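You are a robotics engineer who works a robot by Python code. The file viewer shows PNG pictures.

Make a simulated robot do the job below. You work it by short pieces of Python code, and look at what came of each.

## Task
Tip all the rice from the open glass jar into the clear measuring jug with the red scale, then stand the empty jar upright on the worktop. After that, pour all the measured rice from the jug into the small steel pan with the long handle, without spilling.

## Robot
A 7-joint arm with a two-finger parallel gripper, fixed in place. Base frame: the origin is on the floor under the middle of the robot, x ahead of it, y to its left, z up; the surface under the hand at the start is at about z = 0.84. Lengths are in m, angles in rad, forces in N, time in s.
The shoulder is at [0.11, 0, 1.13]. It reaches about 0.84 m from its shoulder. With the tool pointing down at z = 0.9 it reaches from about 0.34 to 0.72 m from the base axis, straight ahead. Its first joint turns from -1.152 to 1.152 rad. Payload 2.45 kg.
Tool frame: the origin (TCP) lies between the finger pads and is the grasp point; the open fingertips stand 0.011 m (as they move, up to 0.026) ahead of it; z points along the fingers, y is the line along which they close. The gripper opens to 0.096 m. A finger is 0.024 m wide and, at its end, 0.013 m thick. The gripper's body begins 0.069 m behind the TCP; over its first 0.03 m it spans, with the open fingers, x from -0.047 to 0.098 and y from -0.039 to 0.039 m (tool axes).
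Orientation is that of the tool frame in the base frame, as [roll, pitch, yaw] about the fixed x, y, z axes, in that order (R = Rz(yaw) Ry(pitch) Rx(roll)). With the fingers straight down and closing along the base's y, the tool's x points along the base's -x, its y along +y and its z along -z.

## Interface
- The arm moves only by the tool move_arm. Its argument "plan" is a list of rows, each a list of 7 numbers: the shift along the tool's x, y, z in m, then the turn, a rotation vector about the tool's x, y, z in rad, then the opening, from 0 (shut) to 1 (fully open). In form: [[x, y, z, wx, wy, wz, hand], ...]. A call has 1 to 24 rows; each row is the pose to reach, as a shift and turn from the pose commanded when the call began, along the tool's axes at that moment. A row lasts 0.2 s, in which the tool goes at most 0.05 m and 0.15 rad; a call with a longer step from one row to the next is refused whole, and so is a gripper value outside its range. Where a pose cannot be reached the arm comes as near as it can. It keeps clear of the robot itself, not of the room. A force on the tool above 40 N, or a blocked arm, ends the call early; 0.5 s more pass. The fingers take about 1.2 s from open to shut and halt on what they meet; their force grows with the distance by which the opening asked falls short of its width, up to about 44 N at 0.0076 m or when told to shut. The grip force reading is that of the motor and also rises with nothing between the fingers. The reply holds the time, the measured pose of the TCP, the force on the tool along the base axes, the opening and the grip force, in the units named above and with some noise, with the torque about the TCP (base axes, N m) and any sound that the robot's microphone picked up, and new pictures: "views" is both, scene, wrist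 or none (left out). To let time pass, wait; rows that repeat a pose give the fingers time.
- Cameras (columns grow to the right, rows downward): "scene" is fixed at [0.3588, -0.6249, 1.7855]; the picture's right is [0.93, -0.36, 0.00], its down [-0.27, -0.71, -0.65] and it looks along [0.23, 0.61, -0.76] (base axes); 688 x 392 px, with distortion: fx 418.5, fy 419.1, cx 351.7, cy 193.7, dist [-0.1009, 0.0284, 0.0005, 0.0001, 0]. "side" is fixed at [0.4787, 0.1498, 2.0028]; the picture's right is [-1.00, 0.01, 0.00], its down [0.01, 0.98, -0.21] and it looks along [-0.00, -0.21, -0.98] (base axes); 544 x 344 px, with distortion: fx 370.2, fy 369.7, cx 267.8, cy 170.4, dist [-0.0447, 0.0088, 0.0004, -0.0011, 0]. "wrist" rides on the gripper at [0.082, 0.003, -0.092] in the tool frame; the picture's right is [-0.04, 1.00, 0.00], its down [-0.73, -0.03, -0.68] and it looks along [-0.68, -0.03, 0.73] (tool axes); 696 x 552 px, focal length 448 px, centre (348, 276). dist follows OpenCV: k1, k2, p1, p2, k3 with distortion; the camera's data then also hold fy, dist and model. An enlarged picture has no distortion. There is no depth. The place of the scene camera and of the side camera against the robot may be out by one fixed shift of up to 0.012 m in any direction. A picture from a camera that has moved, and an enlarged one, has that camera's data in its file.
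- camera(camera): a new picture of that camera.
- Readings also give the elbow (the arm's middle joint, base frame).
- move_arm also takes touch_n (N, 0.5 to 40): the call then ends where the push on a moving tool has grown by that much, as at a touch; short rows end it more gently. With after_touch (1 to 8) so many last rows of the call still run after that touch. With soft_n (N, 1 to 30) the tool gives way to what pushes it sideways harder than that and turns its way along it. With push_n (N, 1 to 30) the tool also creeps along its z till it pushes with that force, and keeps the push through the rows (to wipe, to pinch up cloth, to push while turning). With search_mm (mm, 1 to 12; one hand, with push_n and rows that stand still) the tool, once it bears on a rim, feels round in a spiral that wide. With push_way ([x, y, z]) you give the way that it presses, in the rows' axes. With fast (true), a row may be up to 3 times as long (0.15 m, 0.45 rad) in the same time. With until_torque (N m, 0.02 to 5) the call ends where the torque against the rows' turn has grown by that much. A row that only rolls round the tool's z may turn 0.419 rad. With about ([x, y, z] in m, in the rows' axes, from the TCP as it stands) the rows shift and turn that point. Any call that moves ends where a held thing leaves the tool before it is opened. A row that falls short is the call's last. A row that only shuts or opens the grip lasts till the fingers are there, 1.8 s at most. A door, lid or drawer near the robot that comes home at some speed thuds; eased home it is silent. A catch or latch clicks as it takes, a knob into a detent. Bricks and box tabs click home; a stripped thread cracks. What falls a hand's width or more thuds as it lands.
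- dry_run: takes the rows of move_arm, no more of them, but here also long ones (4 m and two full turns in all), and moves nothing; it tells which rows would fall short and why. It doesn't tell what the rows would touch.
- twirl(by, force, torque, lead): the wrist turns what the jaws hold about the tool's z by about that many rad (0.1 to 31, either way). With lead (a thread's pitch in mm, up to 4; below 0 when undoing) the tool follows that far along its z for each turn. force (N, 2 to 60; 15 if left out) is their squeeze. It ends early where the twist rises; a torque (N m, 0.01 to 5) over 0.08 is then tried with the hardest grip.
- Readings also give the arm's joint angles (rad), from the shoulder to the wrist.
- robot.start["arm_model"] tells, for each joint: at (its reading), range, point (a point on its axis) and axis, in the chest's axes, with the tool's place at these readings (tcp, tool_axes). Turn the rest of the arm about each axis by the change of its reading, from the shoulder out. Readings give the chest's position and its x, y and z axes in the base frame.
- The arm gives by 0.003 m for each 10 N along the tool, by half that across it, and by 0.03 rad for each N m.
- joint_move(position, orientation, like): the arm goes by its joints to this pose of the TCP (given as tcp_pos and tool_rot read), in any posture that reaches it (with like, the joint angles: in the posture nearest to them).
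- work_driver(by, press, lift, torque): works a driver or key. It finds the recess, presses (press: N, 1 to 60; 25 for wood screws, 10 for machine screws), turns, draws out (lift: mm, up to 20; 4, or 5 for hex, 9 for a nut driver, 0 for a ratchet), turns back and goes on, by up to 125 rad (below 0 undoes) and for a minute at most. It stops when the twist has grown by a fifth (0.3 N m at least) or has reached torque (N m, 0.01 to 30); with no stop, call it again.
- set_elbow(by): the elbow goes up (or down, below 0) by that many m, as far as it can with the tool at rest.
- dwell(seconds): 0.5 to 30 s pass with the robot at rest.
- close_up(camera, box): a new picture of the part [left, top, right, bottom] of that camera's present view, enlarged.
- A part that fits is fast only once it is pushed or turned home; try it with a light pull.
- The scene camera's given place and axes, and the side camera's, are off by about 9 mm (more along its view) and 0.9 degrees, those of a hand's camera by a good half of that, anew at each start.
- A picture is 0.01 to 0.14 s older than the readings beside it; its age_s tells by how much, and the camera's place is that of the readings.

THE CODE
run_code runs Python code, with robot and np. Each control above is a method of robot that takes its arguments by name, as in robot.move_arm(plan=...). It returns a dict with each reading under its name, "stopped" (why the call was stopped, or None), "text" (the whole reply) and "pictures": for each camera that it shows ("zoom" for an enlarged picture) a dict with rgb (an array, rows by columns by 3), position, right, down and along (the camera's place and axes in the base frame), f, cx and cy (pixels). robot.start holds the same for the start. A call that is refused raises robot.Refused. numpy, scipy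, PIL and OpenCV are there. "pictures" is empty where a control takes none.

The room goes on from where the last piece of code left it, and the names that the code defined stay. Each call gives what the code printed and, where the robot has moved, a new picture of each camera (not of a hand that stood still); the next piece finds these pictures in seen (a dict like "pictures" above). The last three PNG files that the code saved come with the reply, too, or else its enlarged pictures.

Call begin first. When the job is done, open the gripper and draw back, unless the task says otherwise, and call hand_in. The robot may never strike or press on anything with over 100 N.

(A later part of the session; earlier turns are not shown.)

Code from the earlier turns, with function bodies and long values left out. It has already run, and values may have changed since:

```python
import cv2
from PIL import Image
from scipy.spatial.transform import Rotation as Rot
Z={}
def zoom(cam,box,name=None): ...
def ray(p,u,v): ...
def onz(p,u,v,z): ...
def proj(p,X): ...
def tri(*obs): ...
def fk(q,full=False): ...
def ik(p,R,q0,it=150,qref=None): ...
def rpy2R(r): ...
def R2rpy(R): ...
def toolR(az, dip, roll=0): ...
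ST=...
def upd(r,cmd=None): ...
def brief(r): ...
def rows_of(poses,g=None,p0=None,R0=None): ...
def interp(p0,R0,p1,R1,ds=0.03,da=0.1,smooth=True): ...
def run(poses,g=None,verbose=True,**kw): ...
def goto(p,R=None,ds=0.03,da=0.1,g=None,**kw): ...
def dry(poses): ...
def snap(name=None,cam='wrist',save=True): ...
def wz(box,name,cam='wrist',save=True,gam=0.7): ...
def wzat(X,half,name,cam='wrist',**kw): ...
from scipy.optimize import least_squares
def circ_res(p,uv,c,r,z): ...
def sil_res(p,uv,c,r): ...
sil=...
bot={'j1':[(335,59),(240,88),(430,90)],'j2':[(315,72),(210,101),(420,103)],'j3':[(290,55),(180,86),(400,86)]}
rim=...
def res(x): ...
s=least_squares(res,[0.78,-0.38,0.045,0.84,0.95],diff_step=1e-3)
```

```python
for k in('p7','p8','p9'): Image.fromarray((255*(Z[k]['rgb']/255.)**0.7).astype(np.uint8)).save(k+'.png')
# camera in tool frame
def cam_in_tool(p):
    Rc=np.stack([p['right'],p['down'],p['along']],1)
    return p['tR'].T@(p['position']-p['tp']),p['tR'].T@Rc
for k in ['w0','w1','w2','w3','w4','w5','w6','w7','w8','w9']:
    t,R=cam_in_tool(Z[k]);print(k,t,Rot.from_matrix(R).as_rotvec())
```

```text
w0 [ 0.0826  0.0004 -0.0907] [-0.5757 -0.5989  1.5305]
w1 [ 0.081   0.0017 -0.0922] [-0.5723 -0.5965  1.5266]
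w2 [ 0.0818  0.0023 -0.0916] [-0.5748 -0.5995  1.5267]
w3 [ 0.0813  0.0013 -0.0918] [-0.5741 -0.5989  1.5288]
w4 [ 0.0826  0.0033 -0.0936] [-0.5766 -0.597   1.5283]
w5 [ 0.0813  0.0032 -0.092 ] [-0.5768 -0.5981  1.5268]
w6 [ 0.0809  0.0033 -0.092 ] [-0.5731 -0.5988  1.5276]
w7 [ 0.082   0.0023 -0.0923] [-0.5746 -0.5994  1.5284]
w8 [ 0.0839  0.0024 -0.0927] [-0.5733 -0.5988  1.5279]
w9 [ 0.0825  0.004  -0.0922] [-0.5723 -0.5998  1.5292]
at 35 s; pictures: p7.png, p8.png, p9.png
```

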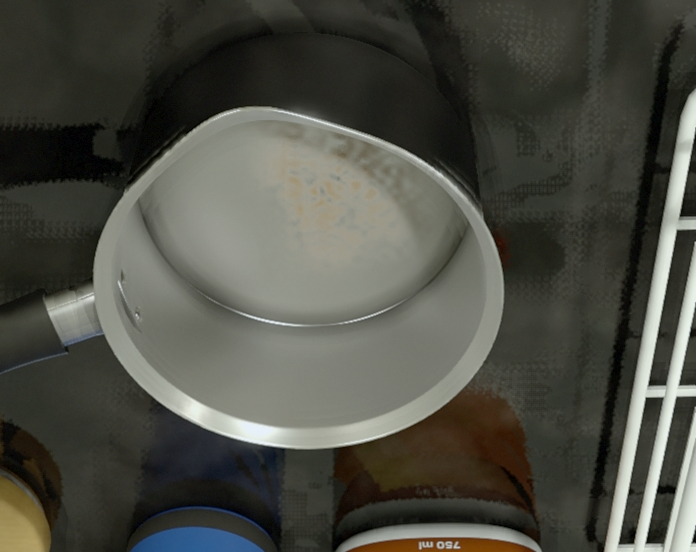

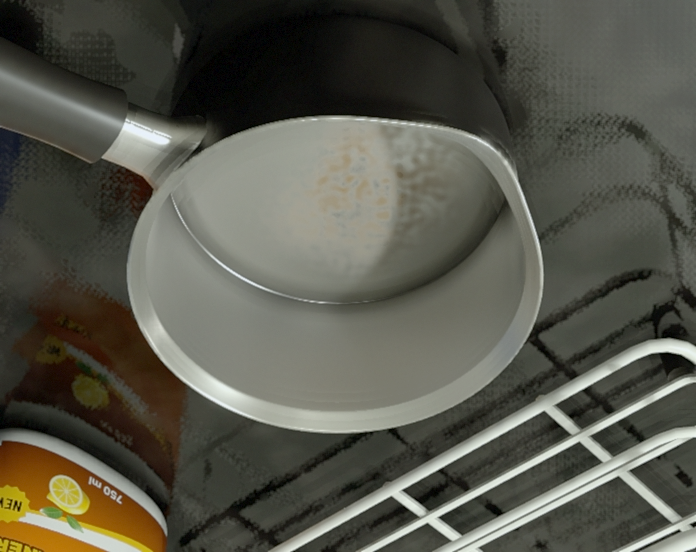

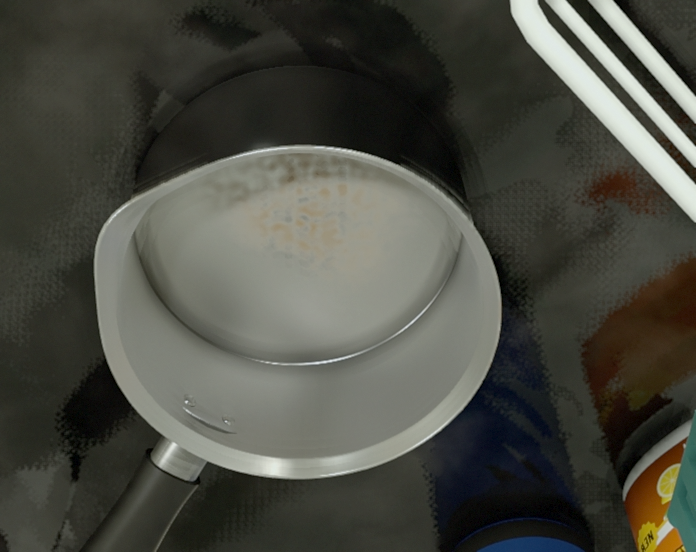

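```python
def corr(p,h,dp=np.zeros(3)):
    Rc=np.stack([p['right'],p['down'],p['along']],1)
    R2=Rc@Rot.from_rotvec(h[3:6]).as_matrix()
    q=dict(p);q['position']=p['position']+Rc@h[:3]+dp;q['right'],q['down'],q['along']=R2.T
    return q
def circ_res(p,uv,c,r,z):
    o,d=ray(p,*uv);X=o+d*(z-o[2])/d[2];e=X[:2]-np.array(c);n=e/np.linalg.norm(e)
    t=np.array([-n[1],n[0],0]);m=np.cross(t,d);m/=np.linalg.norm(m)
    return (np.linalg.norm(e)-r)*abs(m[:2]@n)
panrim={'p7':[(94,270),(503,280),(305,448),(150,391),(450,385),(480,212)],'p8':[(127,270),(335,433),(200,391),(480,383),(160,187)],'p9':[(501,300),(300,478),(440,428),(130,400),(400,165),(470,215)]}
jugrim={'g4':[(335,295),(483,390),(440,458),(220,325),(440,321)],'g5':[(335,316),(185,410),(489,410),(230,343),(440,343),(215,471),(460,470)],'g6':[(385,277),(242,385),(385,491),(290,461),(290,308),(480,302)]}
jugbot={'g4':[(315,80),(240,103),(390,102)],'g5':[(340,126),(270,151),(410,150)],'g6':[(390,99),(320,122),(460,123)]}
corner={'w1':(267,333),'w3':(212,364),'w6':(300,445),'j1':(64,341),'j2':(147,387),'w0':(70,257)}
sil['w6']=[(315,410),(312,480),(375,410),(378,480)]
def res(x,show=False):
    h=x[:6];C={k:corr(Z[k],h) for k in Z if 'tp' in Z[k]};out=[]
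    c=x[6:8];r=x[8];z0=x[9]
    for k in sil: out+=[sil_res(C[k],uv,c,r) for uv in sil[k]]
    for k in bot:
        out+=[circ_res(C[k],uv,c,r-0.001,z0+0.001) for uv in bot[k]]
        out+=[circ_res(C[k],uv,c,r,x[10]) for uv in rim[k]]
    for k in panrim: out+=[circ_res(C[k],uv,x[11:13],x[13],x[14]) for uv in panrim[k]]
    for k in jugrim:
        out+=[circ_res(C[k],uv,x[15:17],x[17],x[18]) for uv in jugrim[k]]
        out+=[circ_res(C[k],uv,x[15:17],x[19],z0+0.001) for uv in jugbot[k]]
    for k,uv in corner.items():
        o,d=ray(C[k],*uv);out+=list(0.5*np.cross(d,np.array([x[20],x[21],z0])-o))
    out+=list(h[:3]/0.004*0.001)+list(h[3:]/0.007*0.001)
    return np.array(out)
x0=np.r_[np.zeros(6),0.779,-0.397,0.05,0.84,0.963,0.51,0.24,0.06,0.9,0.51,-0.065,0.056,0.98,0.045,0.811,-0.556]
s=least_squares(res,x0,x_scale=0.01);x=s.x
cov=np.linalg.inv(s.jac.T@s.jac)*1e-6;sd=np.sqrt(np.diag(cov))
for n,i in (('handeye',slice(0,6)),('jar c r z0 zrim',slice(6,11)),('pan',slice(11,15)),('jug',slice(15,20)),('corner',slice(20,22))): print(n,x[i],sd[i])
print(np.round(s.fun*1000,1));HE=x[:6].copy()
```

```text
handeye [ 0.0017 -0.0024 -0.0025 -0.0144  0.0011 -0.0098] [0.0008 0.003  0.0032 0.0031 0.0018 0.0021]
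jar c r z0 zrim [ 0.7809 -0.395   0.0499  0.8432  0.9671] [0.0007 0.0006 0.0003 0.0043 0.0042]
pan [0.5137 0.2229 0.069  0.9125] [0.0006 0.0006 0.0005 0.0046]
jug [ 0.5096 -0.0713  0.0592  0.9898  0.0492] [0.0005 0.0004 0.0005 0.0043 0.0009]
corner [ 0.814  -0.5535] [0.0016 0.0016]
[ 0.   0.1  1.   0.6  0.5  0.5  0.5 -0.4  1.   0.8  0.9 -0.8  0.6 -2.
 -0.8 -0.3  0.4  0.5  0.8 -0.5 -1.1 -0.6 -0.1 -1.8  0.7  0.3  0.1  0.9
  1.1  0.3 -1.  -1.  -0.6 -0.4  0.  -1.6 -0.2 -0.   0.5 -0.5 -3.4  0.4
  0.   1.7  0.4 -0.5 -0.4  0.3  0.8  0.2  0.2 -0.   1.   1.  -0.7  1.2
  1.3  0.4  0.1  1.6  1.3 -0.5 -0.5  1.5 -0.6  0.3 -0.3  0.4 -1.1 -1.5
  0.3  0.4 -0.  -0.  -1.   0.3 -2.7 -0.7 -0.4  0.3  0.  -0.   0.  -0.2
 -0.6  0.1 -0.3 -0.7  0.8 -0.3 -0.3 -0.  -0.5 -0.1 -0.3  0.9  1.6 -0.6
  0.4 -0.6 -0.6 -2.1  0.2 -1.4]
at 35 s; pictures: none, as the robot has not moved
```

```python
def toolcam(p,h=None):
    q=corr(p,HE if h is None else h)
    Rc=np.stack([q['right'],q['down'],q['along']],1)
    return Rc,q
# nominal camera in tool frame (mean over views)
ts=[];Rs=[]
for k in ['w0','w1','w2','w3','w4','w5','w6','w7','w8','w9']:
    t,R=cam_in_tool(Z[k]);ts.append(t);Rs.append(R)
CT=np.mean(ts,0);CR=Rot.from_matrix(Rs).mean().as_matrix()
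def tcam(p,h=None):
    q=dict(p);q['position']=CT.copy();q['right'],q['down'],q['along']=CR.T
    return corr(q,HE if h is None else h)
def ony(p,u,v,y):
    o,d=ray(p,u,v);return o+d*(y-o[1])/d[1]
for h in (np.zeros(6),HE):
    pc=tcam(Z['w1'],h);print(pc['position'])
    for uv in [(516,217),(498,280),(550,403),(577,365)]:print('R',ony(pc,*uv,0.048))
    for uv in [(162,225),(187,286),(134,407),(101,366)]:print('L',ony(pc,*uv,-0.048))
JC=np.array([0.781,-0.395]);JR=0.05;JH=0.124;Z0=0.842
for side in (1,-1):
  for dip in (30,35,40,45):
    az=-30.5+side*3.6
    a=np.radians(az);v=side*np.array([-np.sin(a),np.cos(a),0])
    G=np.r_[JC,Z0+JH-0.005]+0.0485*v
    q,e=ik(G,toolR(az,dip,180),[0.5,1.2,0,0.6,0,0.3,0]);print(side,dip,q,round(e,4))
```

```text
[ 0.082   0.0024 -0.0921]
R [0.0046 0.048  0.0148]
R [-0.0216  0.048   0.016 ]
R [-0.0173  0.048  -0.0326]
R [ 0.0015  0.048  -0.0349]
L [ 0.0157 -0.048   0.001 ]
L [-0.0065 -0.048   0.0014]
L [-0.0038 -0.048  -0.0396]
L [ 0.0127 -0.048  -0.0406]
[ 0.0854  0.0043 -0.0924]
R [0.01   0.048  0.0095]
R [-0.0148  0.048   0.0099]
R [-0.0094  0.048  -0.0369]
R [ 0.0082  0.048  -0.0387]
L [ 0.0149 -0.048   0.0027]
L [-0.0084 -0.048   0.0032]
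L [-0.0054 -0.048  -0.0391]
L [ 0.012  -0.048  -0.0401]
1 30 [ 0.4701  1.2886  0.0007  0.802  -0.0016  0.0037  0.0007] 0.0001
1 35 [ 0.4703  1.3079  0.0014  0.7029 -0.0026  0.1707  0.0012] 0.0001
1 40 [ 0.4703  1.3561  0.0022  0.5483 -0.003   0.3644  0.0008] 0.0
1 45 [ 0.4698  1.5105  0.0004  0.1793 -0.0001  0.664  -0.0005] 0.0015
-1 30 [ 0.5933  1.2887 -0.0022  0.8016  0.0046  0.0039 -0.0022] 0.0
-1 35 [ 0.5927  1.3081 -0.0042  0.7023  0.0076  0.1711 -0.0034] 0.0
-1 40 [ 0.5924  1.3558 -0.0068  0.5489  0.0093  0.364  -0.0028] 0.0
-1 45 [ 0.5933  1.5105 -0.0103  0.1793  0.0104  0.664  -0.0001] 0.0015
at 35 s; pictures: none, as the robot has not moved
```

```python
goto([0.45,-0.05,1.2],toolR(0,90,180),verbose=False)
goto([0.52,-0.28,1.2],toolR(-27,40,180),verbose=False)
run([(ST['p'],ST['R'])],g=0.0)
snap('wclosed')
wzat(ST['p']-0.06*ST['R'][:,2],0.14,'sc_hand','scene')
wzat(ST['p']-0.06*ST['R'][:,2],0.14,'sd_hand','side')
```

```text
t 43.0 pos [0.5196, -0.282, 1.1988] rot [3.139, 0.871, 2.665] F [-0.4, -0.1, -0.2] T [-0.03, -0.01, -0.03] gap 0.0001 ff 20.4 q [0.667, 0.087, 0.003, 1.955, 0.552, 0.278, -0.656] stop None
   > mean force: [-0.04, 0.02, -0.17]
   > joints allow a turn about the tool's z of: [3.84, -2.443]
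at 43 s; pictures: scene, wrist, side, wclosed.png, sc_hand.png, sd_hand.png
```

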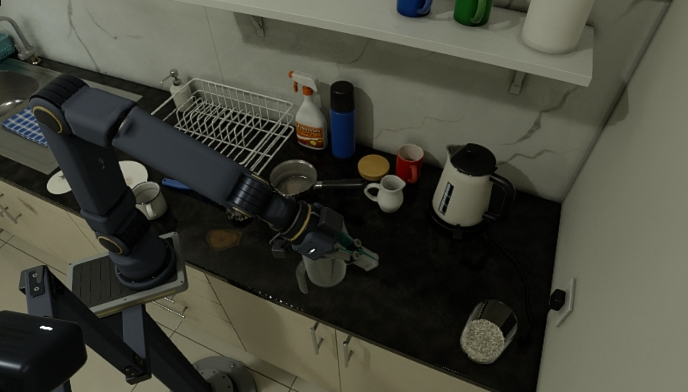

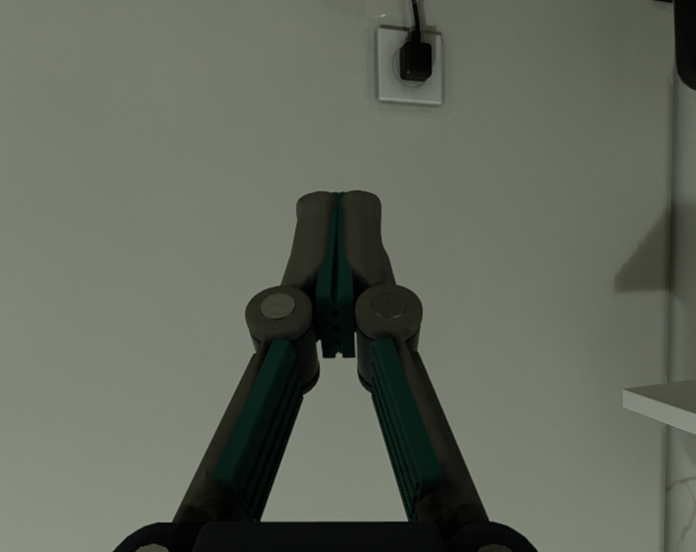

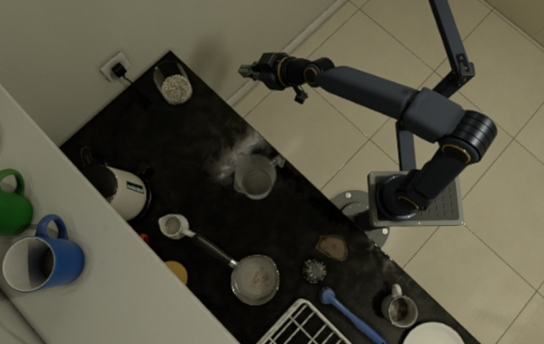

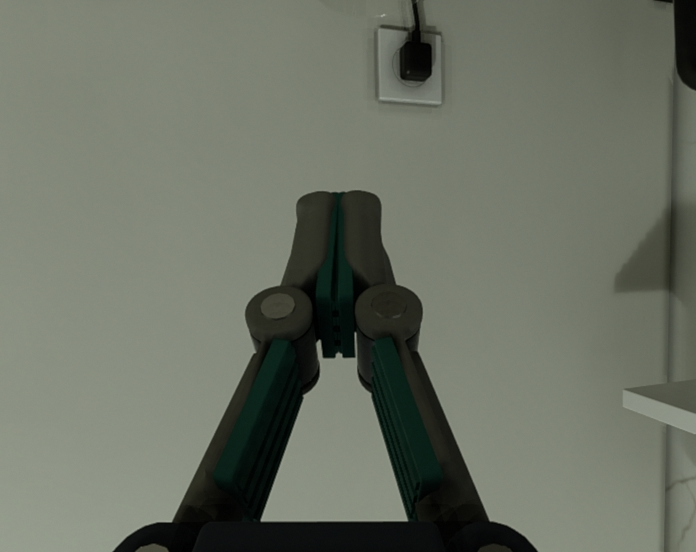

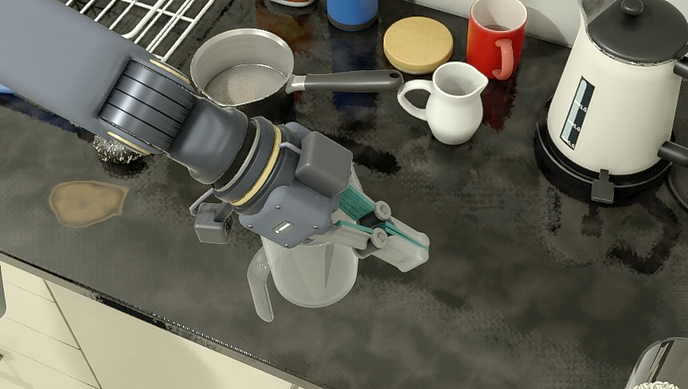

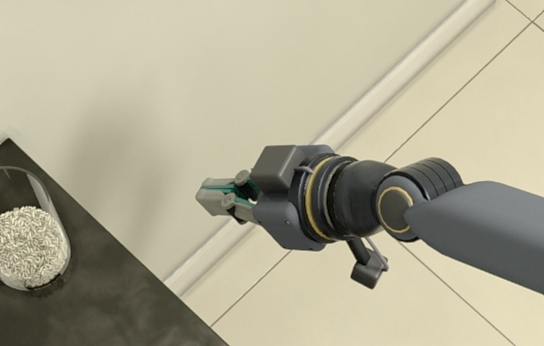

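```python
def mirror(X): return np.array([X[0],-X[1],X[2]])
pairs=[((26,362),(650,355)),((278,306),(388,305)),((162,225),(516,217)),((187,286),(498,280)),((134,407),(550,403)),((101,366),(577,365))]
def res2(x):
    out=list(res(x[:22]));pc=tcam(Z['w1'],x[:6])
    for i,(a,b) in enumerate(pairs):
        X=x[22+3*i:25+3*i]
        for P,uv in((mirror(X),a),(X,b)):
            o,d=ray(pc,*uv);out+=list(2*np.cross(d,P-o))
        if i>=2: out.append(2*(X[1]-0.048))
    out.append(2*(x[28]+x[31]));out.append(2*(x[34]+x[37]));out.append(0.5*(x[30]-0.010))
    for uv in((338.5,195),(338.5,353)):
        o,d=ray(pc,*uv);out.append(3*(o+d*0.115)[1])
    return np.array(out)
x02=np.r_[x,0.014,0.06,-0.028,0.014,0.012,-0.012,0.011,0.048,0.01,-0.011,0.048,0.01,-0.01,0.048,-0.036,0.01,0.048,-0.036]
s2=least_squares(res2,x02,x_scale=0.01);x2=s2.x
for n,i in (('handeye',slice(0,6)),('jar c r z0 zrim',slice(6,11)),('pan',slice(11,15)),('jug',slice(15,20)),('corner',slice(20,22))): print(n,x2[i])
print(x2[22:].reshape(-1,3));print(np.round(s2.fun[-45:]*1000,1), s2.cost, s.cost)
HE=x2[:6].copy()
def C(p): return corr(p,HE)
pc=tcam(Z['w1'])
def onx(p,u,v,xx):
    o,d=ray(p,u,v);return o+d*(xx-o[0])/d[0]
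for uv in [(338,192),(297,205),(381,205),(396,285),(421,313),(356,313),(353,300)]: print(uv,onx(pc,*uv,0.012))
print(onx(pc,338,355,-0.011))
# jug handle
print('handle tip',tri((C(Z['g4']),437,56),(C(Z['g5']),332,68),(C(Z['g6']),193,191)))
print('spout',tri((C(Z['g4']),215,482),(C(Z['g5']),345,527),(C(Z['g6']),575,405)))
```

```text
handeye [ 0.0033 -0.0038  0.0007 -0.0127 -0.0016 -0.011 ]
jar c r z0 zrim [ 0.7808 -0.3946  0.0497  0.8399  0.9637]
pan [0.5135 0.2231 0.0688 0.9093]
jug [ 0.5094 -0.0711  0.0589  0.9866  0.049 ]
corner [ 0.8137 -0.5532]
[[ 0.0158  0.0582 -0.0391]
 [ 0.0184  0.011  -0.0281]
 [ 0.0118  0.048   0.0091]
 [-0.0118  0.0479  0.0092]
 [-0.0088  0.0482 -0.0343]
 [ 0.0089  0.0481 -0.0358]]
[ 0.  -0.1 -0.   0.   0.1 -0.   0.  -0.1 -0.   0.   0.1 -0.  -0.8  0.2
 -0.5 -0.8 -0.1 -0.5 -0.  -0.6  0.2 -0.5 -0.8 -0.2 -0.7 -0.3  0.1  0.
  0.1  0.2 -0.1  0.4  0.4  0.5 -0.8 -0.1  0.6  0.8  0.2  0.3 -0.   0.2
 -0.4  1.2 -0.9] 4.706108018609324e-05 4.0177423785496656e-05
(338, 192) [ 0.012  -0.0006  0.023 ]
(297, 205) [ 0.012  -0.0121  0.0168]
(381, 205) [0.012  0.0117 0.0159]
(396, 285) [ 0.012   0.0137 -0.0161]
(421, 313) [ 0.012   0.0185 -0.0247]
(356, 313) [ 0.012   0.0045 -0.0245]
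(353, 300) [ 0.012   0.0039 -0.0206]
[-0.011  -0.0006 -0.0184]
handle tip (array([ 0.4352, -0.1248,  0.8653]), [0.0014, 0.0018, 0.0019])
spout (array([ 0.5718, -0.0272,  0.9816]), [0.0038, 0.0036, 0.003])
at 43 s; pictures: none, as the robot has not moved
```

```python
JC=x2[6:8].copy();JR=0.0498;Z0=0.840;JH=0.124
PAN=x2[11:13].copy();JUG=x2[15:17].copy()
AZ=-27;DIP=40
a=np.radians(AZ);U=np.array([np.cos(a),np.sin(a),0]);V=np.array([-np.sin(a),np.cos(a),0]);UP=np.array([0,0,1.])
RG=toolR(AZ,DIP,180)
G=np.r_[JC,Z0+JH-0.001]+0.0453*V-0.003*U
print(G)
dry([(G+0.05*UP,RG),(G,RG)])
run([(ST['p'],ST['R'])],g=0.33,verbose=False)
goto(G+0.05*UP-0.06*U,RG,verbose=False)
goto(G+0.04*UP,RG,ds=0.015)
snap('wa')
wzat(G,0.09,'sc_a','scene');wzat(G,0.09,'sd_a','side')
```

```text
[ 0.7987 -0.3528  0.963 ]
every row is in reach
t 49.2 pos [0.7986, -0.3542, 1.003] rot [3.139, 0.871, 2.665] F [-0.6, 0.6, 0.1] T [0.0, 0.03, 0.03] gap 0.032 ff 0.1 q [0.37, 1.279, -0.374, 0.604, 0.576, 0.436, -0.257] stop None
   > joints allow a turn about the tool's z of: [3.491, -3.142]
at 49 s; pictures: scene, wrist, side, wa.png, sc_a.png, sd_a.png
```

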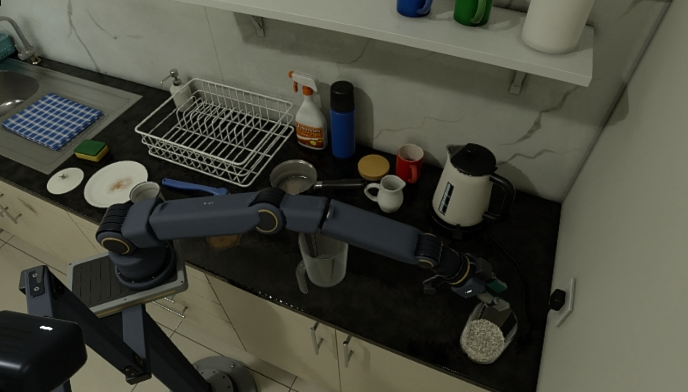

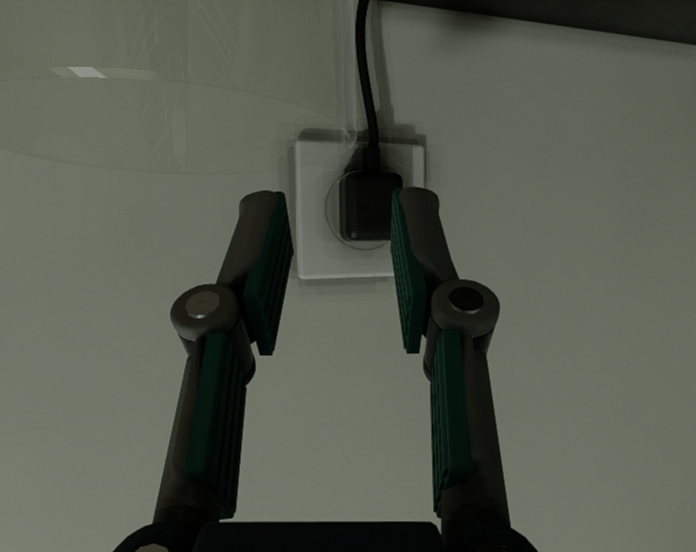

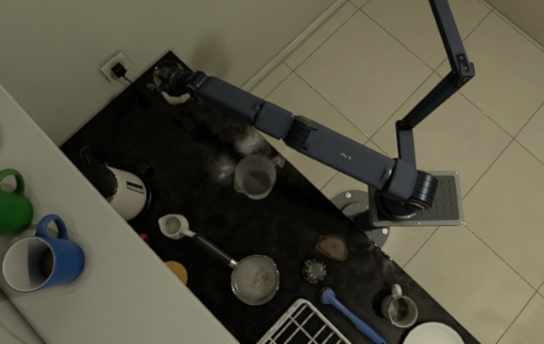

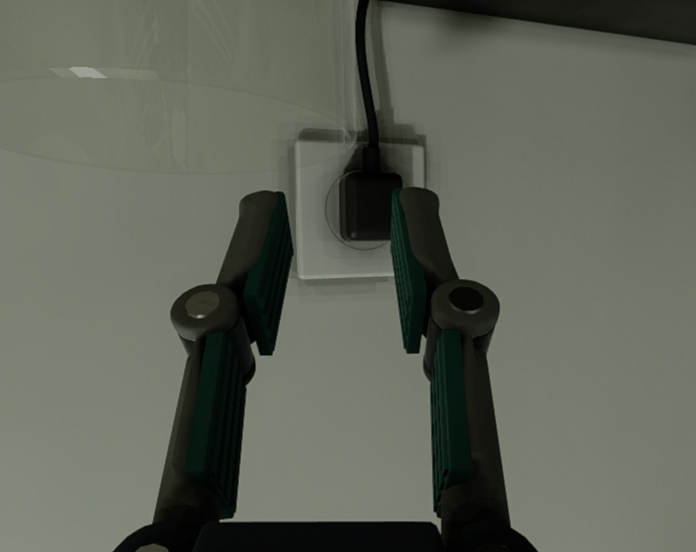

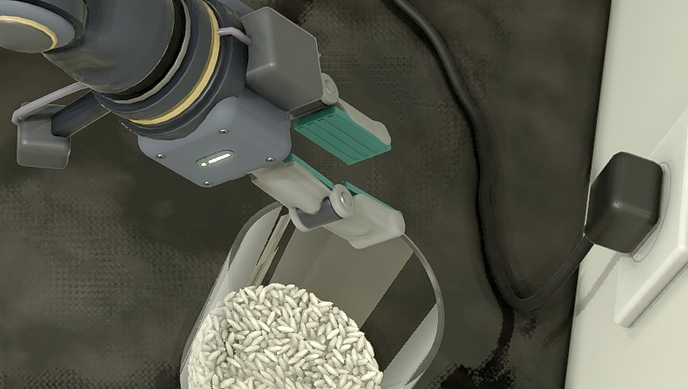

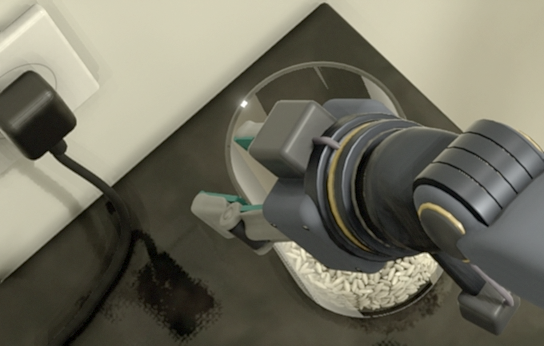

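```python
def circle3(c,r,ax=UP,n=60):
    ax=np.array(ax,float);e1=np.cross(ax,[0.3,0.5,0.1]);e1/=np.linalg.norm(e1);e2=np.cross(ax,e1)
    th=np.linspace(0,2*np.pi,n,endpoint=False)
    return np.array(c)+r*(np.cos(th)[:,None]*e1+np.sin(th)[:,None]*e2)
def overlay(p,sets,name,gam=0.7,sc=1,enh=False):
    im=(255*(p['rgb']/255.)**gam).astype(np.uint8)
    if enh:
        lab=cv2.cvtColor(im,cv2.COLOR_RGB2LAB);lab[...,0]=cv2.createCLAHE(4.0,(6,6)).apply(lab[...,0]);im=cv2.cvtColor(lab,cv2.COLOR_LAB2RGB)
    im=np.ascontiguousarray(cv2.resize(im,None,fx=sc,fy=sc,interpolation=cv2.INTER_CUBIC))
    cols=[(255,0,0),(0,255,0),(0,128,255),(255,255,0)]
    for i,X in enumerate(sets):
        X=np.atleast_2d(X);X=X[(X-p['position'])@p['along']>0.01]
        for u,v in proj(p,X):
            if abs(u)<5000 and abs(v)<5000: cv2.circle(im,(int((u+.5)*sc),int((v+.5)*sc)),1,cols[i%4],-1)
    Image.fromarray(im).save(name+'.png')
overlay(C(Z['wa']),[circle3(np.r_[JC,Z0+JH],JR)],'ov',sc=2,enh=True)
```

```text
at 49 s; pictures: ov.png
```

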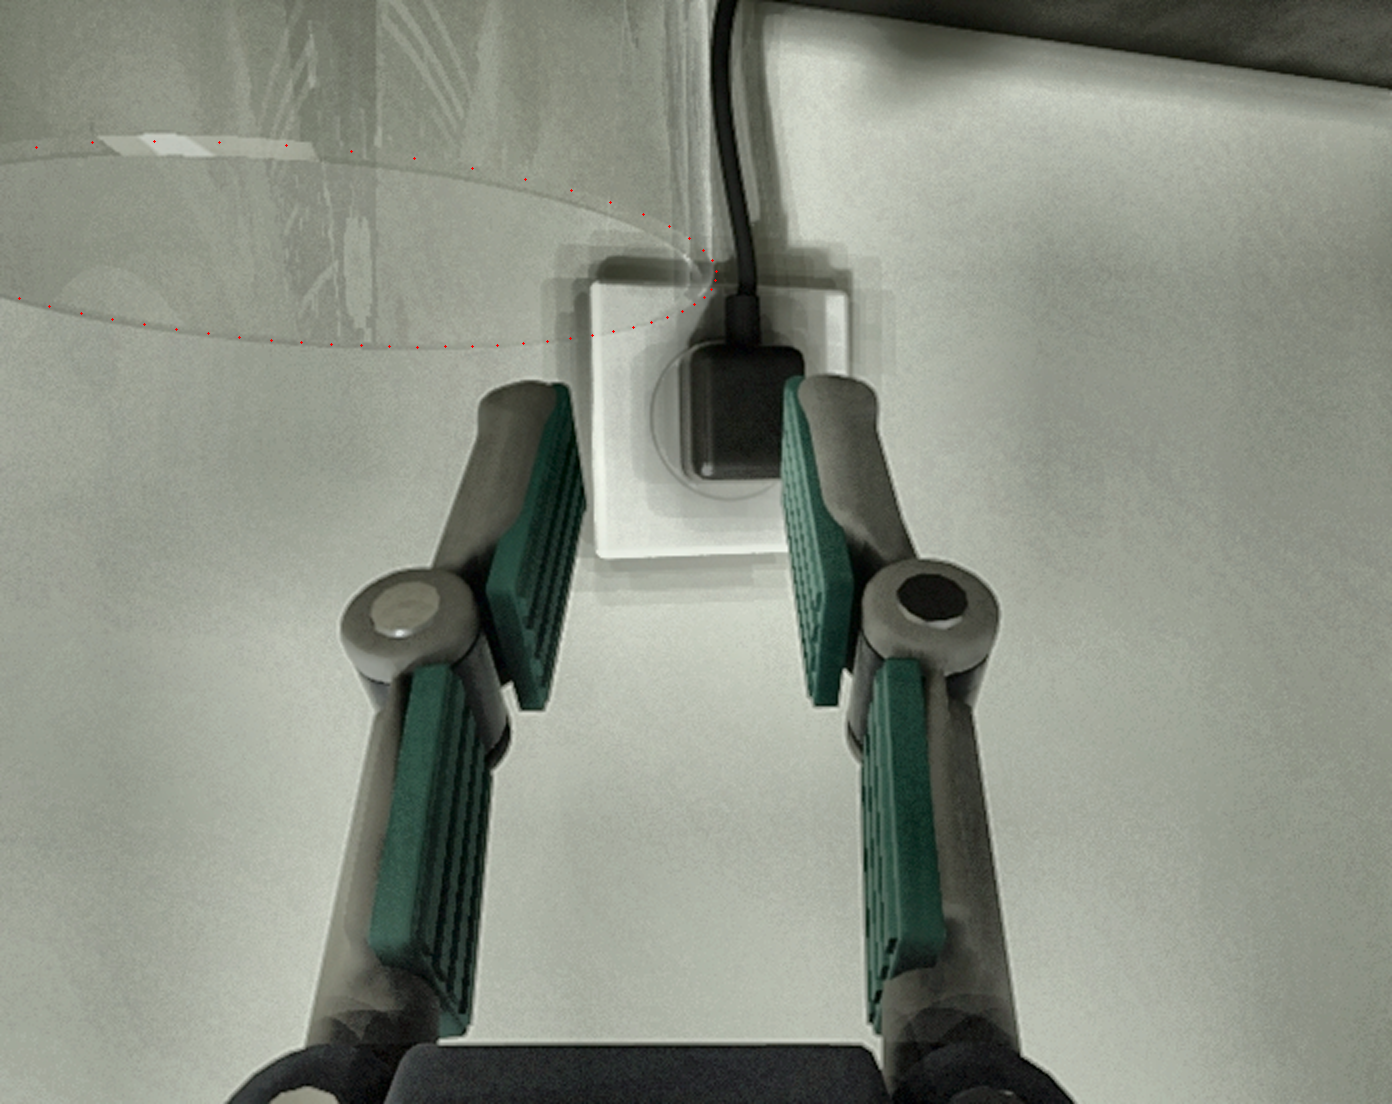

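```python
G=np.r_[JC,Z0+JH-0.002]+0.0458*V-0.003*U
goto(G,RG,ds=0.006,touch_n=4)
snap('wb',save=False)
overlay(C(Z['wb']),[circle3(np.r_[JC,Z0+JH],JR)],'ov',sc=1,enh=True)
wzat(G,0.06,'sc_a','scene')
r=robot.dwell(seconds=2);brief(r);F0=np.array(r['ft_force']);T0=np.array(r['ft_torque'])
```

```text
t 51.6 pos [0.7974, -0.3526, 0.9612] rot [3.139, 0.871, 2.665] F [0.5, -0.1, -0.1] T [0.02, -0.01, 0.03] gap 0.032 ff 0.0 q [0.379, 1.349, -0.344, 0.595, 0.581, 0.372, -0.278] stop None
   > joints allow a turn about the tool's z of: [3.491, -3.316]
t 53.6 pos [0.7975, -0.3525, 0.9615] rot [3.139, 0.871, 2.665] F [-0.1, 0.6, 0.1] T [-0.03, -0.01, 0.01] gap 0.032 ff 0.1 q [0.379, 1.347, -0.344, 0.595, 0.581, 0.372, -0.278] stop None
   > mean force: [0.03, 0.17, 0.23]
at 54 s; pictures: scene, wrist, side, ov.png, sc_a.png
```

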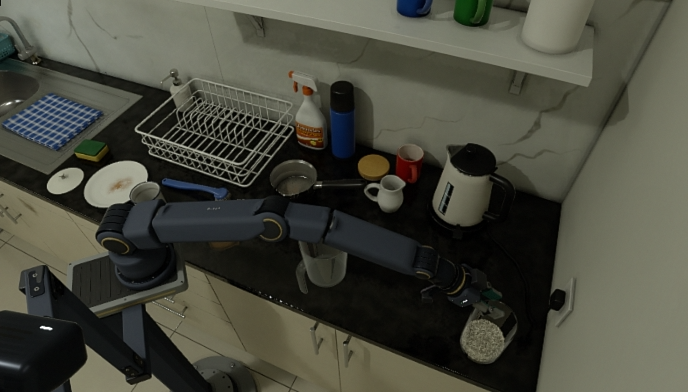

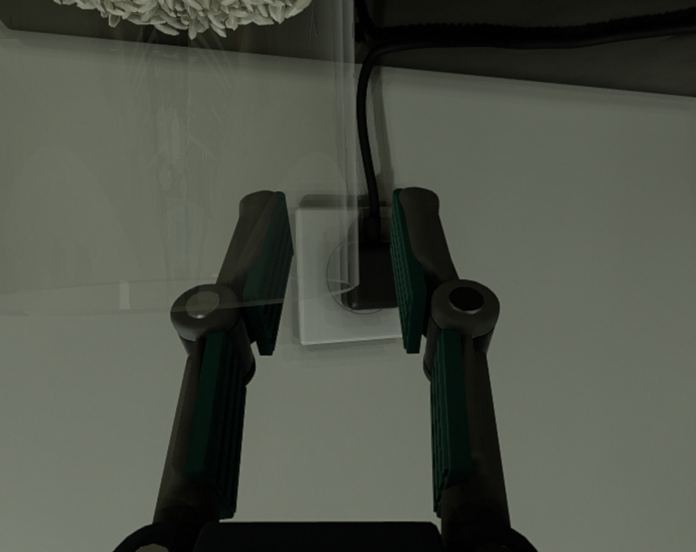

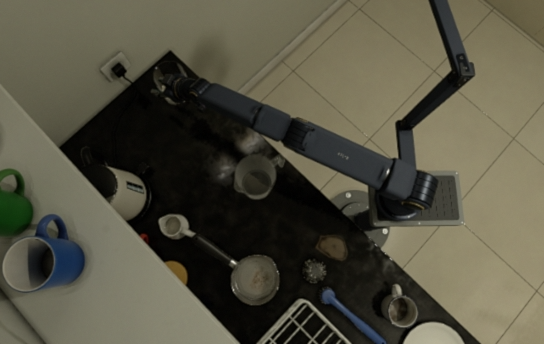

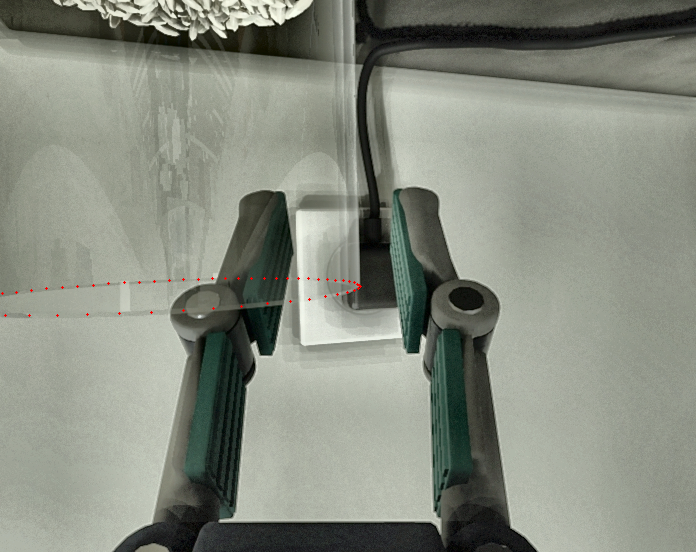

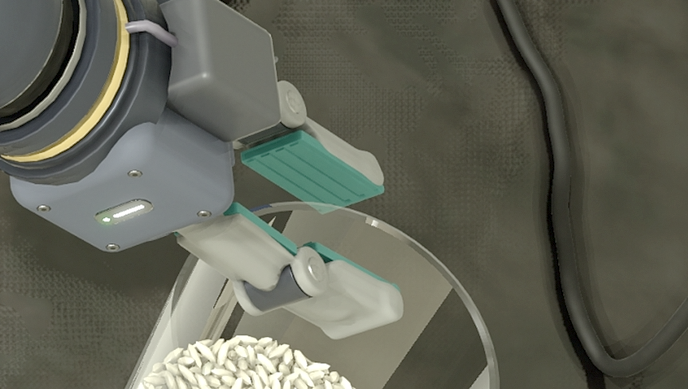

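```python
def grip(vals,**kw):
    r=robot.move_arm(plan=[[0,0,0,0,0,0,float(g)] for g in vals],views='none',**kw);ST['g']=float(vals[-1])
    upd(r,(ST['p'],ST['R']));brief(r);return r
grip([0.27,0.21,0.16,0.12])
grip([0.06,0.0,0.0,0.0])
snap('wc',save=False)
overlay(C(Z['wc']),[circle3(np.r_[JC,Z0+JH],JR)],'ov',sc=1,enh=True)
wzat(G,0.06,'sc_a','scene')
```

```text
t 56.5 pos [0.7998, -0.3539, 0.9606] rot [-3.141, 0.873, 2.675] F [-0.1, 0.0, 1.5] T [-0.02, 0.0, -0.03] gap 0.012 ff 0.1 q [0.384, 1.347, -0.33, 0.597, 0.581, 0.368, -0.295] stop None
   > mean force: [-0.02, -0.08, -0.04]
   > joints allow a turn about the tool's z of: [3.491, -3.316]
t 58.7 pos [0.8, -0.3534, 0.9604] rot [3.125, 0.871, 2.661] F [-1.1, 0.3, 0.2] T [0.29, -0.14, -0.04] gap 0.0093 ff 43.7 q [0.387, 1.347, -0.323, 0.595, 0.585, 0.372, -0.297] stop None
   > mean force: [-0.07, 0.23, 0.19]
   > joints allow a turn about the tool's z of: [3.491, -3.316]
at 59 s; pictures: scene, wrist, side, ov.png, sc_a.png
```

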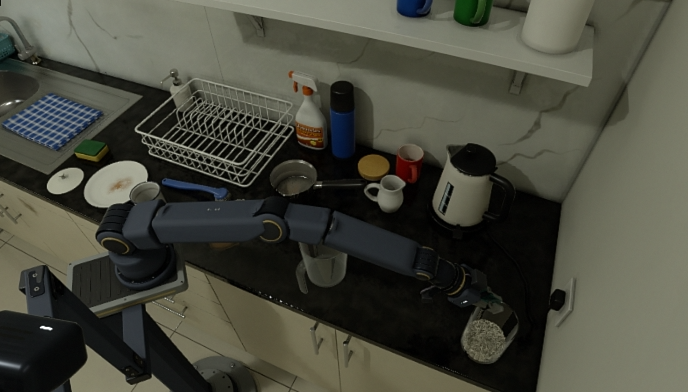

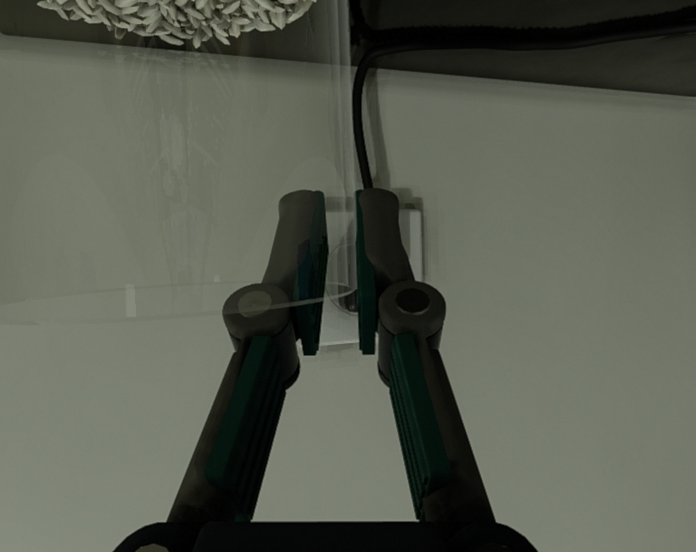

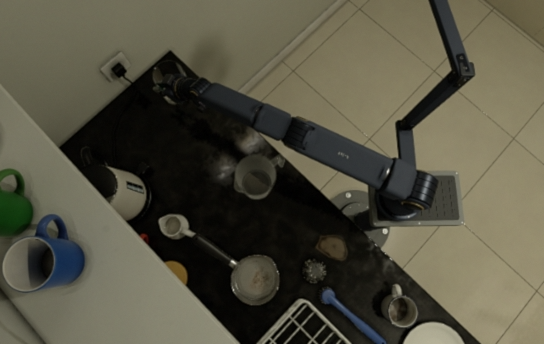

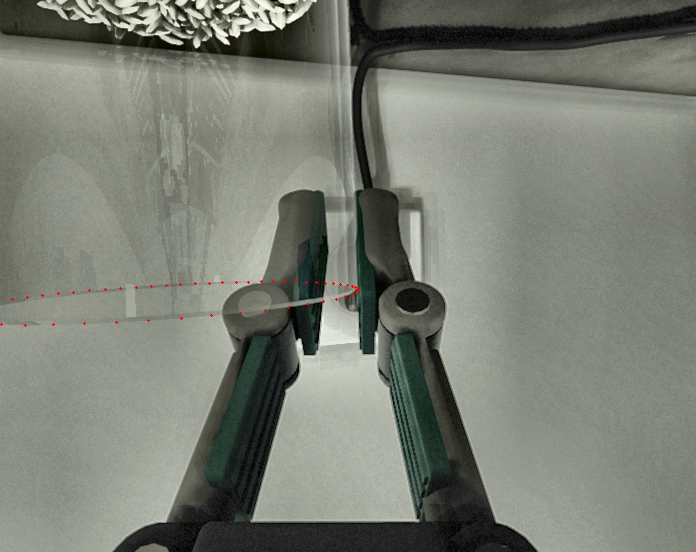

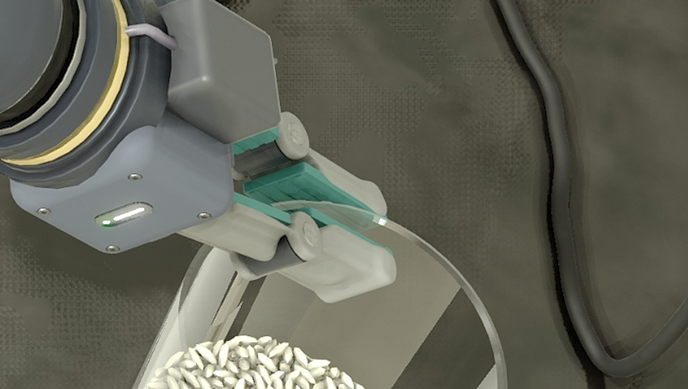

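```python
goto(G+0.015*UP,RG,ds=0.003)
r=robot.dwell(seconds=2);brief(r);upd(r,(ST['p'],ST['R']))
snap('wd',save=False)
# jar model in the tool frame
JT_c=RG.T@(np.r_[JC,Z0+JH]-np.array([0.7990,-0.3531,0.961]));JT_a=RG.T@UP
def jar_tool_sets(c=None,a=None):
    c=JT_c if c is None else c;a=JT_a if a is None else a
    return [circle3(c,JR,a),np.vstack([circle3(c-a*d,JR,a,24) for d in (0.04,0.08)])]
overlay(tcam(Z['wd']),jar_tool_sets(),'ov',enh=True)
wzat(G-0.04*UP,0.1,'sc_a','scene')
```

```text
t 60.5 pos [0.7988, -0.354, 0.9761] rot [3.14, 0.874, 2.671] F [-0.7, -1.4, -4.6] T [0.21, -0.13, 0.02] gap 0.0093 ff 44.3 q [0.38, 1.321, -0.342, 0.602, 0.574, 0.393, -0.281] stop None
   > joints allow a turn about the tool's z of: [3.491, -3.316]
t 62.5 pos [0.7987, -0.3541, 0.9761] rot [3.14, 0.874, 2.671] F [0.3, -0.3, -6.1] T [0.22, -0.1, 0.02] gap 0.0093 ff 43.5 q [0.38, 1.321, -0.34, 0.602, 0.574, 0.393, -0.281] stop None
   > mean force: [-0.04, -0.04, -5.61]
at 63 s; pictures: scene, wrist, side, ov.png, sc_a.png
```

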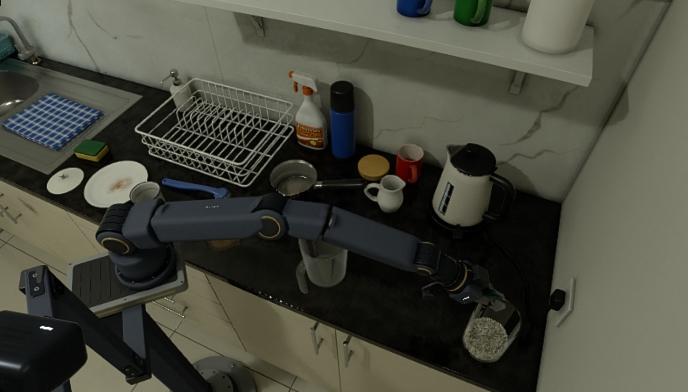

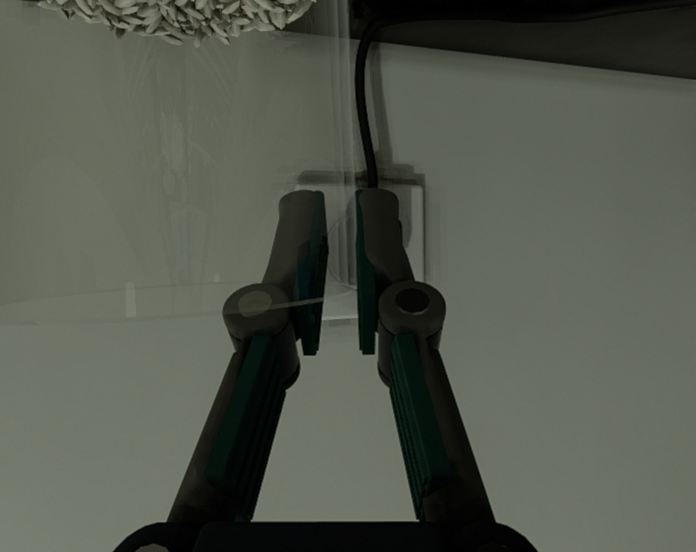

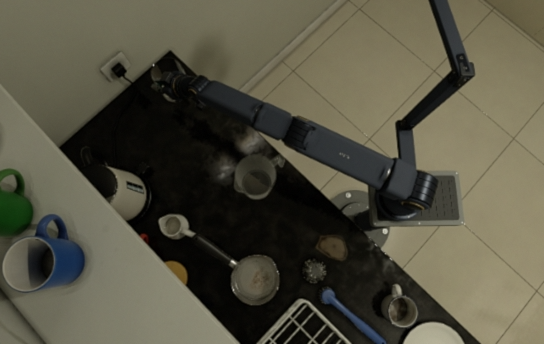

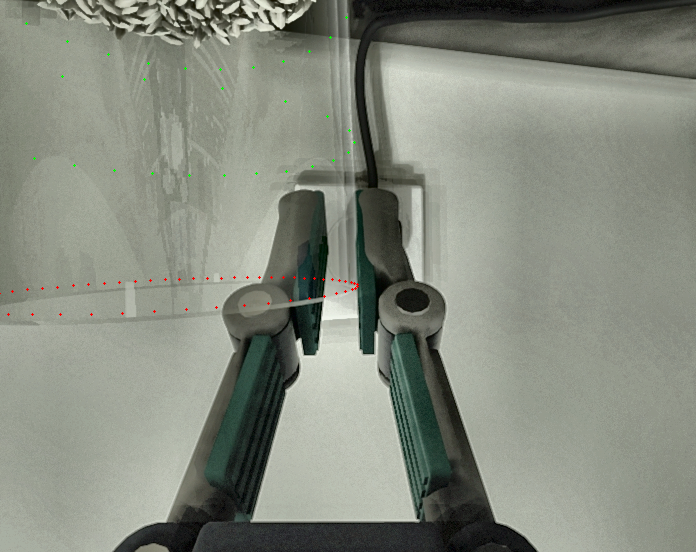

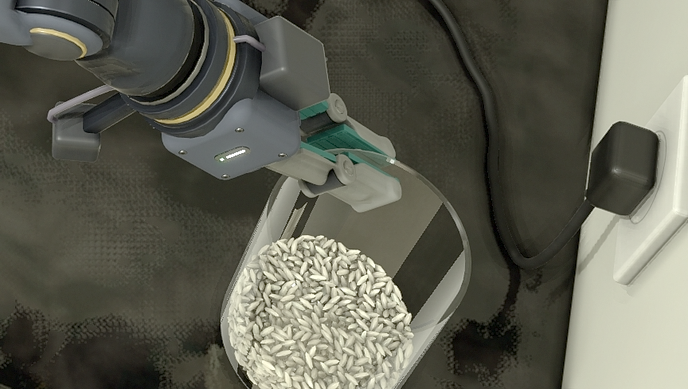

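```python
JT_u=RG.T@U
JT_c=JT_c+0.001*JT_a
LIP=JT_c+JR*JT_u
def jar_pose(lip,psi,th):
    R=toolR(psi,DIP+th,180);return np.array(lip)-R@LIP,R
def jar_pts(p,R):
    return np.vstack([circle3(JT_c-JT_a*d,JR,JT_a,36) for d in np.linspace(0,JH,14)])@R.T+p
for psi in (-90,-105,-120,-135):
    q=np.array([0.1,0.5,0,1.3,0,1.3,1.5]);print('psi',psi)
    P=np.array([np.cos(np.radians(psi)),np.sin(np.radians(psi)),0])
    for th in (50,70,90,110,125,140):
        p,R=jar_pose(np.r_[JUG,1.0+(0.06 if th<80 else 0)]-0.012*P,psi,th)
        for (pp,RR) in interp(*fk(q),p,R,0.02,0.1): q,e=ik(pp,RR,q)
        print(th,q,round(e,4),fk(q,True)[2][3])
goto(G+0.04*UP,RG,ds=0.008,verbose=False)
goto(np.array([0.66,-0.20,G[2]+0.04]),RG,ds=0.015)
```

```text
psi -90
50 [ 0.061   0.4384  0.0145  1.5521 -0.0067  1.1512  1.5257] 0.0001 [ 0.2718 -0.0094  1.4101]
70 [0.3106 0.4823 0.0921 1.4942 0.3122 1.2625 1.2338] 0.0 [ 0.2766 -0.0507  1.4027]
90 [0.5245 0.6844 0.1696 1.4931 0.5554 1.3051 0.9516] 0.0 [ 0.3072 -0.1086  1.3624]
110 [0.6787 0.8761 0.2449 1.366  0.7022 1.5264 0.8401] 0.0 [ 0.3205 -0.161   1.3156]
125 [0.7545 1.0452 0.3005 1.2573 0.7881 1.6875 0.8099] 0.0 [ 0.3286 -0.1941  1.2687]
140 [0.8006 1.2256 0.3596 1.1425 0.8701 1.8383 0.816 ] 0.0 [ 0.3344 -0.2172  1.2146]
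psi -105
50 [ 0.0492  0.4745 -0.0413  1.4951  0.0205  1.1724  1.7387] 0.0001 [ 0.2818 -0.0096  1.4041]
70 [0.3105 0.4543 0.0497 1.5374 0.3558 1.1752 1.4243] 0.0 [ 0.2689 -0.0495  1.4075]
90 [0.5637 0.6095 0.1507 1.6282 0.6683 1.1455 1.0406] 0.0 [ 0.2873 -0.1071  1.3786]
110 [0.7561 0.7705 0.2376 1.58   0.8478 1.3311 0.8347] 0.0 [ 0.292  -0.1626  1.3425]
125 [0.855  0.9288 0.2955 1.5178 0.9328 1.4796 0.7407] 0.0 [ 0.296  -0.2015  1.3017]
140 [0.9192 1.1068 0.3532 1.4368 0.9947 1.6266 0.6872] 0.0 [ 0.2996 -0.2326  1.2509]
psi -120
50 [ 0.0435  0.5025 -0.0982  1.4521  0.0509  1.1894  1.9458] 0.0 [ 0.2893 -0.0105  1.3992]
70 [ 0.2981  0.419  -0.0006  1.5923  0.3876  1.0817  1.6202] 0.0 [ 0.2597 -0.046   1.4132]
90 [0.5879 0.5286 0.1302 1.771  0.7919 0.9786 1.116 ] 0.0 [ 0.2671 -0.1003  1.3945]
110 [0.8172 0.6637 0.2303 1.7944 1.0308 1.147  0.7929] 0.0 [ 0.2652 -0.156   1.3672]
125 [0.9361 0.8182 0.2881 1.7701 1.1257 1.3012 0.6297] 0.0 [ 0.2667 -0.1995  1.3309]
140 [1.015  1.0026 0.3423 1.7115 1.1721 1.4585 0.5214] 0.0 [ 0.2688 -0.2378  1.2814]
psi -135
50 [ 0.0414  0.5208 -0.1555  1.4263  0.0828  1.2008  2.1496] 0.0 [ 0.2939 -0.0119  1.396 ]
70 [ 0.2698  0.3789 -0.0599  1.6549  0.4033  0.986   1.8284] 0.0 [ 0.2494 -0.0402  1.4192]
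90 [0.5945 0.4451 0.111  1.9144 0.9309 0.8054 1.1806] 0.0 [ 0.2474 -0.0891  1.4091]
110 [0.8533 0.5581 0.2211 2.0044 1.2718 0.9841 0.7066] 0.0 [ 0.242  -0.1419  1.3891]
125 [0.9823 0.7144 0.2685 2.0137 1.3858 1.173  0.4692] 0.0 [ 0.2447 -0.1884  1.356 ]
140 [1.0691 0.9119 0.3125 1.9716 1.4146 1.3613 0.3096] 0.0 [ 0.2479 -0.2336  1.3064]
t 68.7 pos [0.6597, -0.2011, 1.0011] rot [3.14, 0.87, 2.674] F [0.6, 0.5, -4.8] T [0.25, -0.12, -0.03] gap 0.0093 ff 44.1 q [0.319, 0.674, 0.021, 1.838, 0.529, -0.271, -0.417] stop None
   > joints allow a turn about the tool's z of: [4.538, -5.585]
at 69 s; pictures: scene, wrist, side
```

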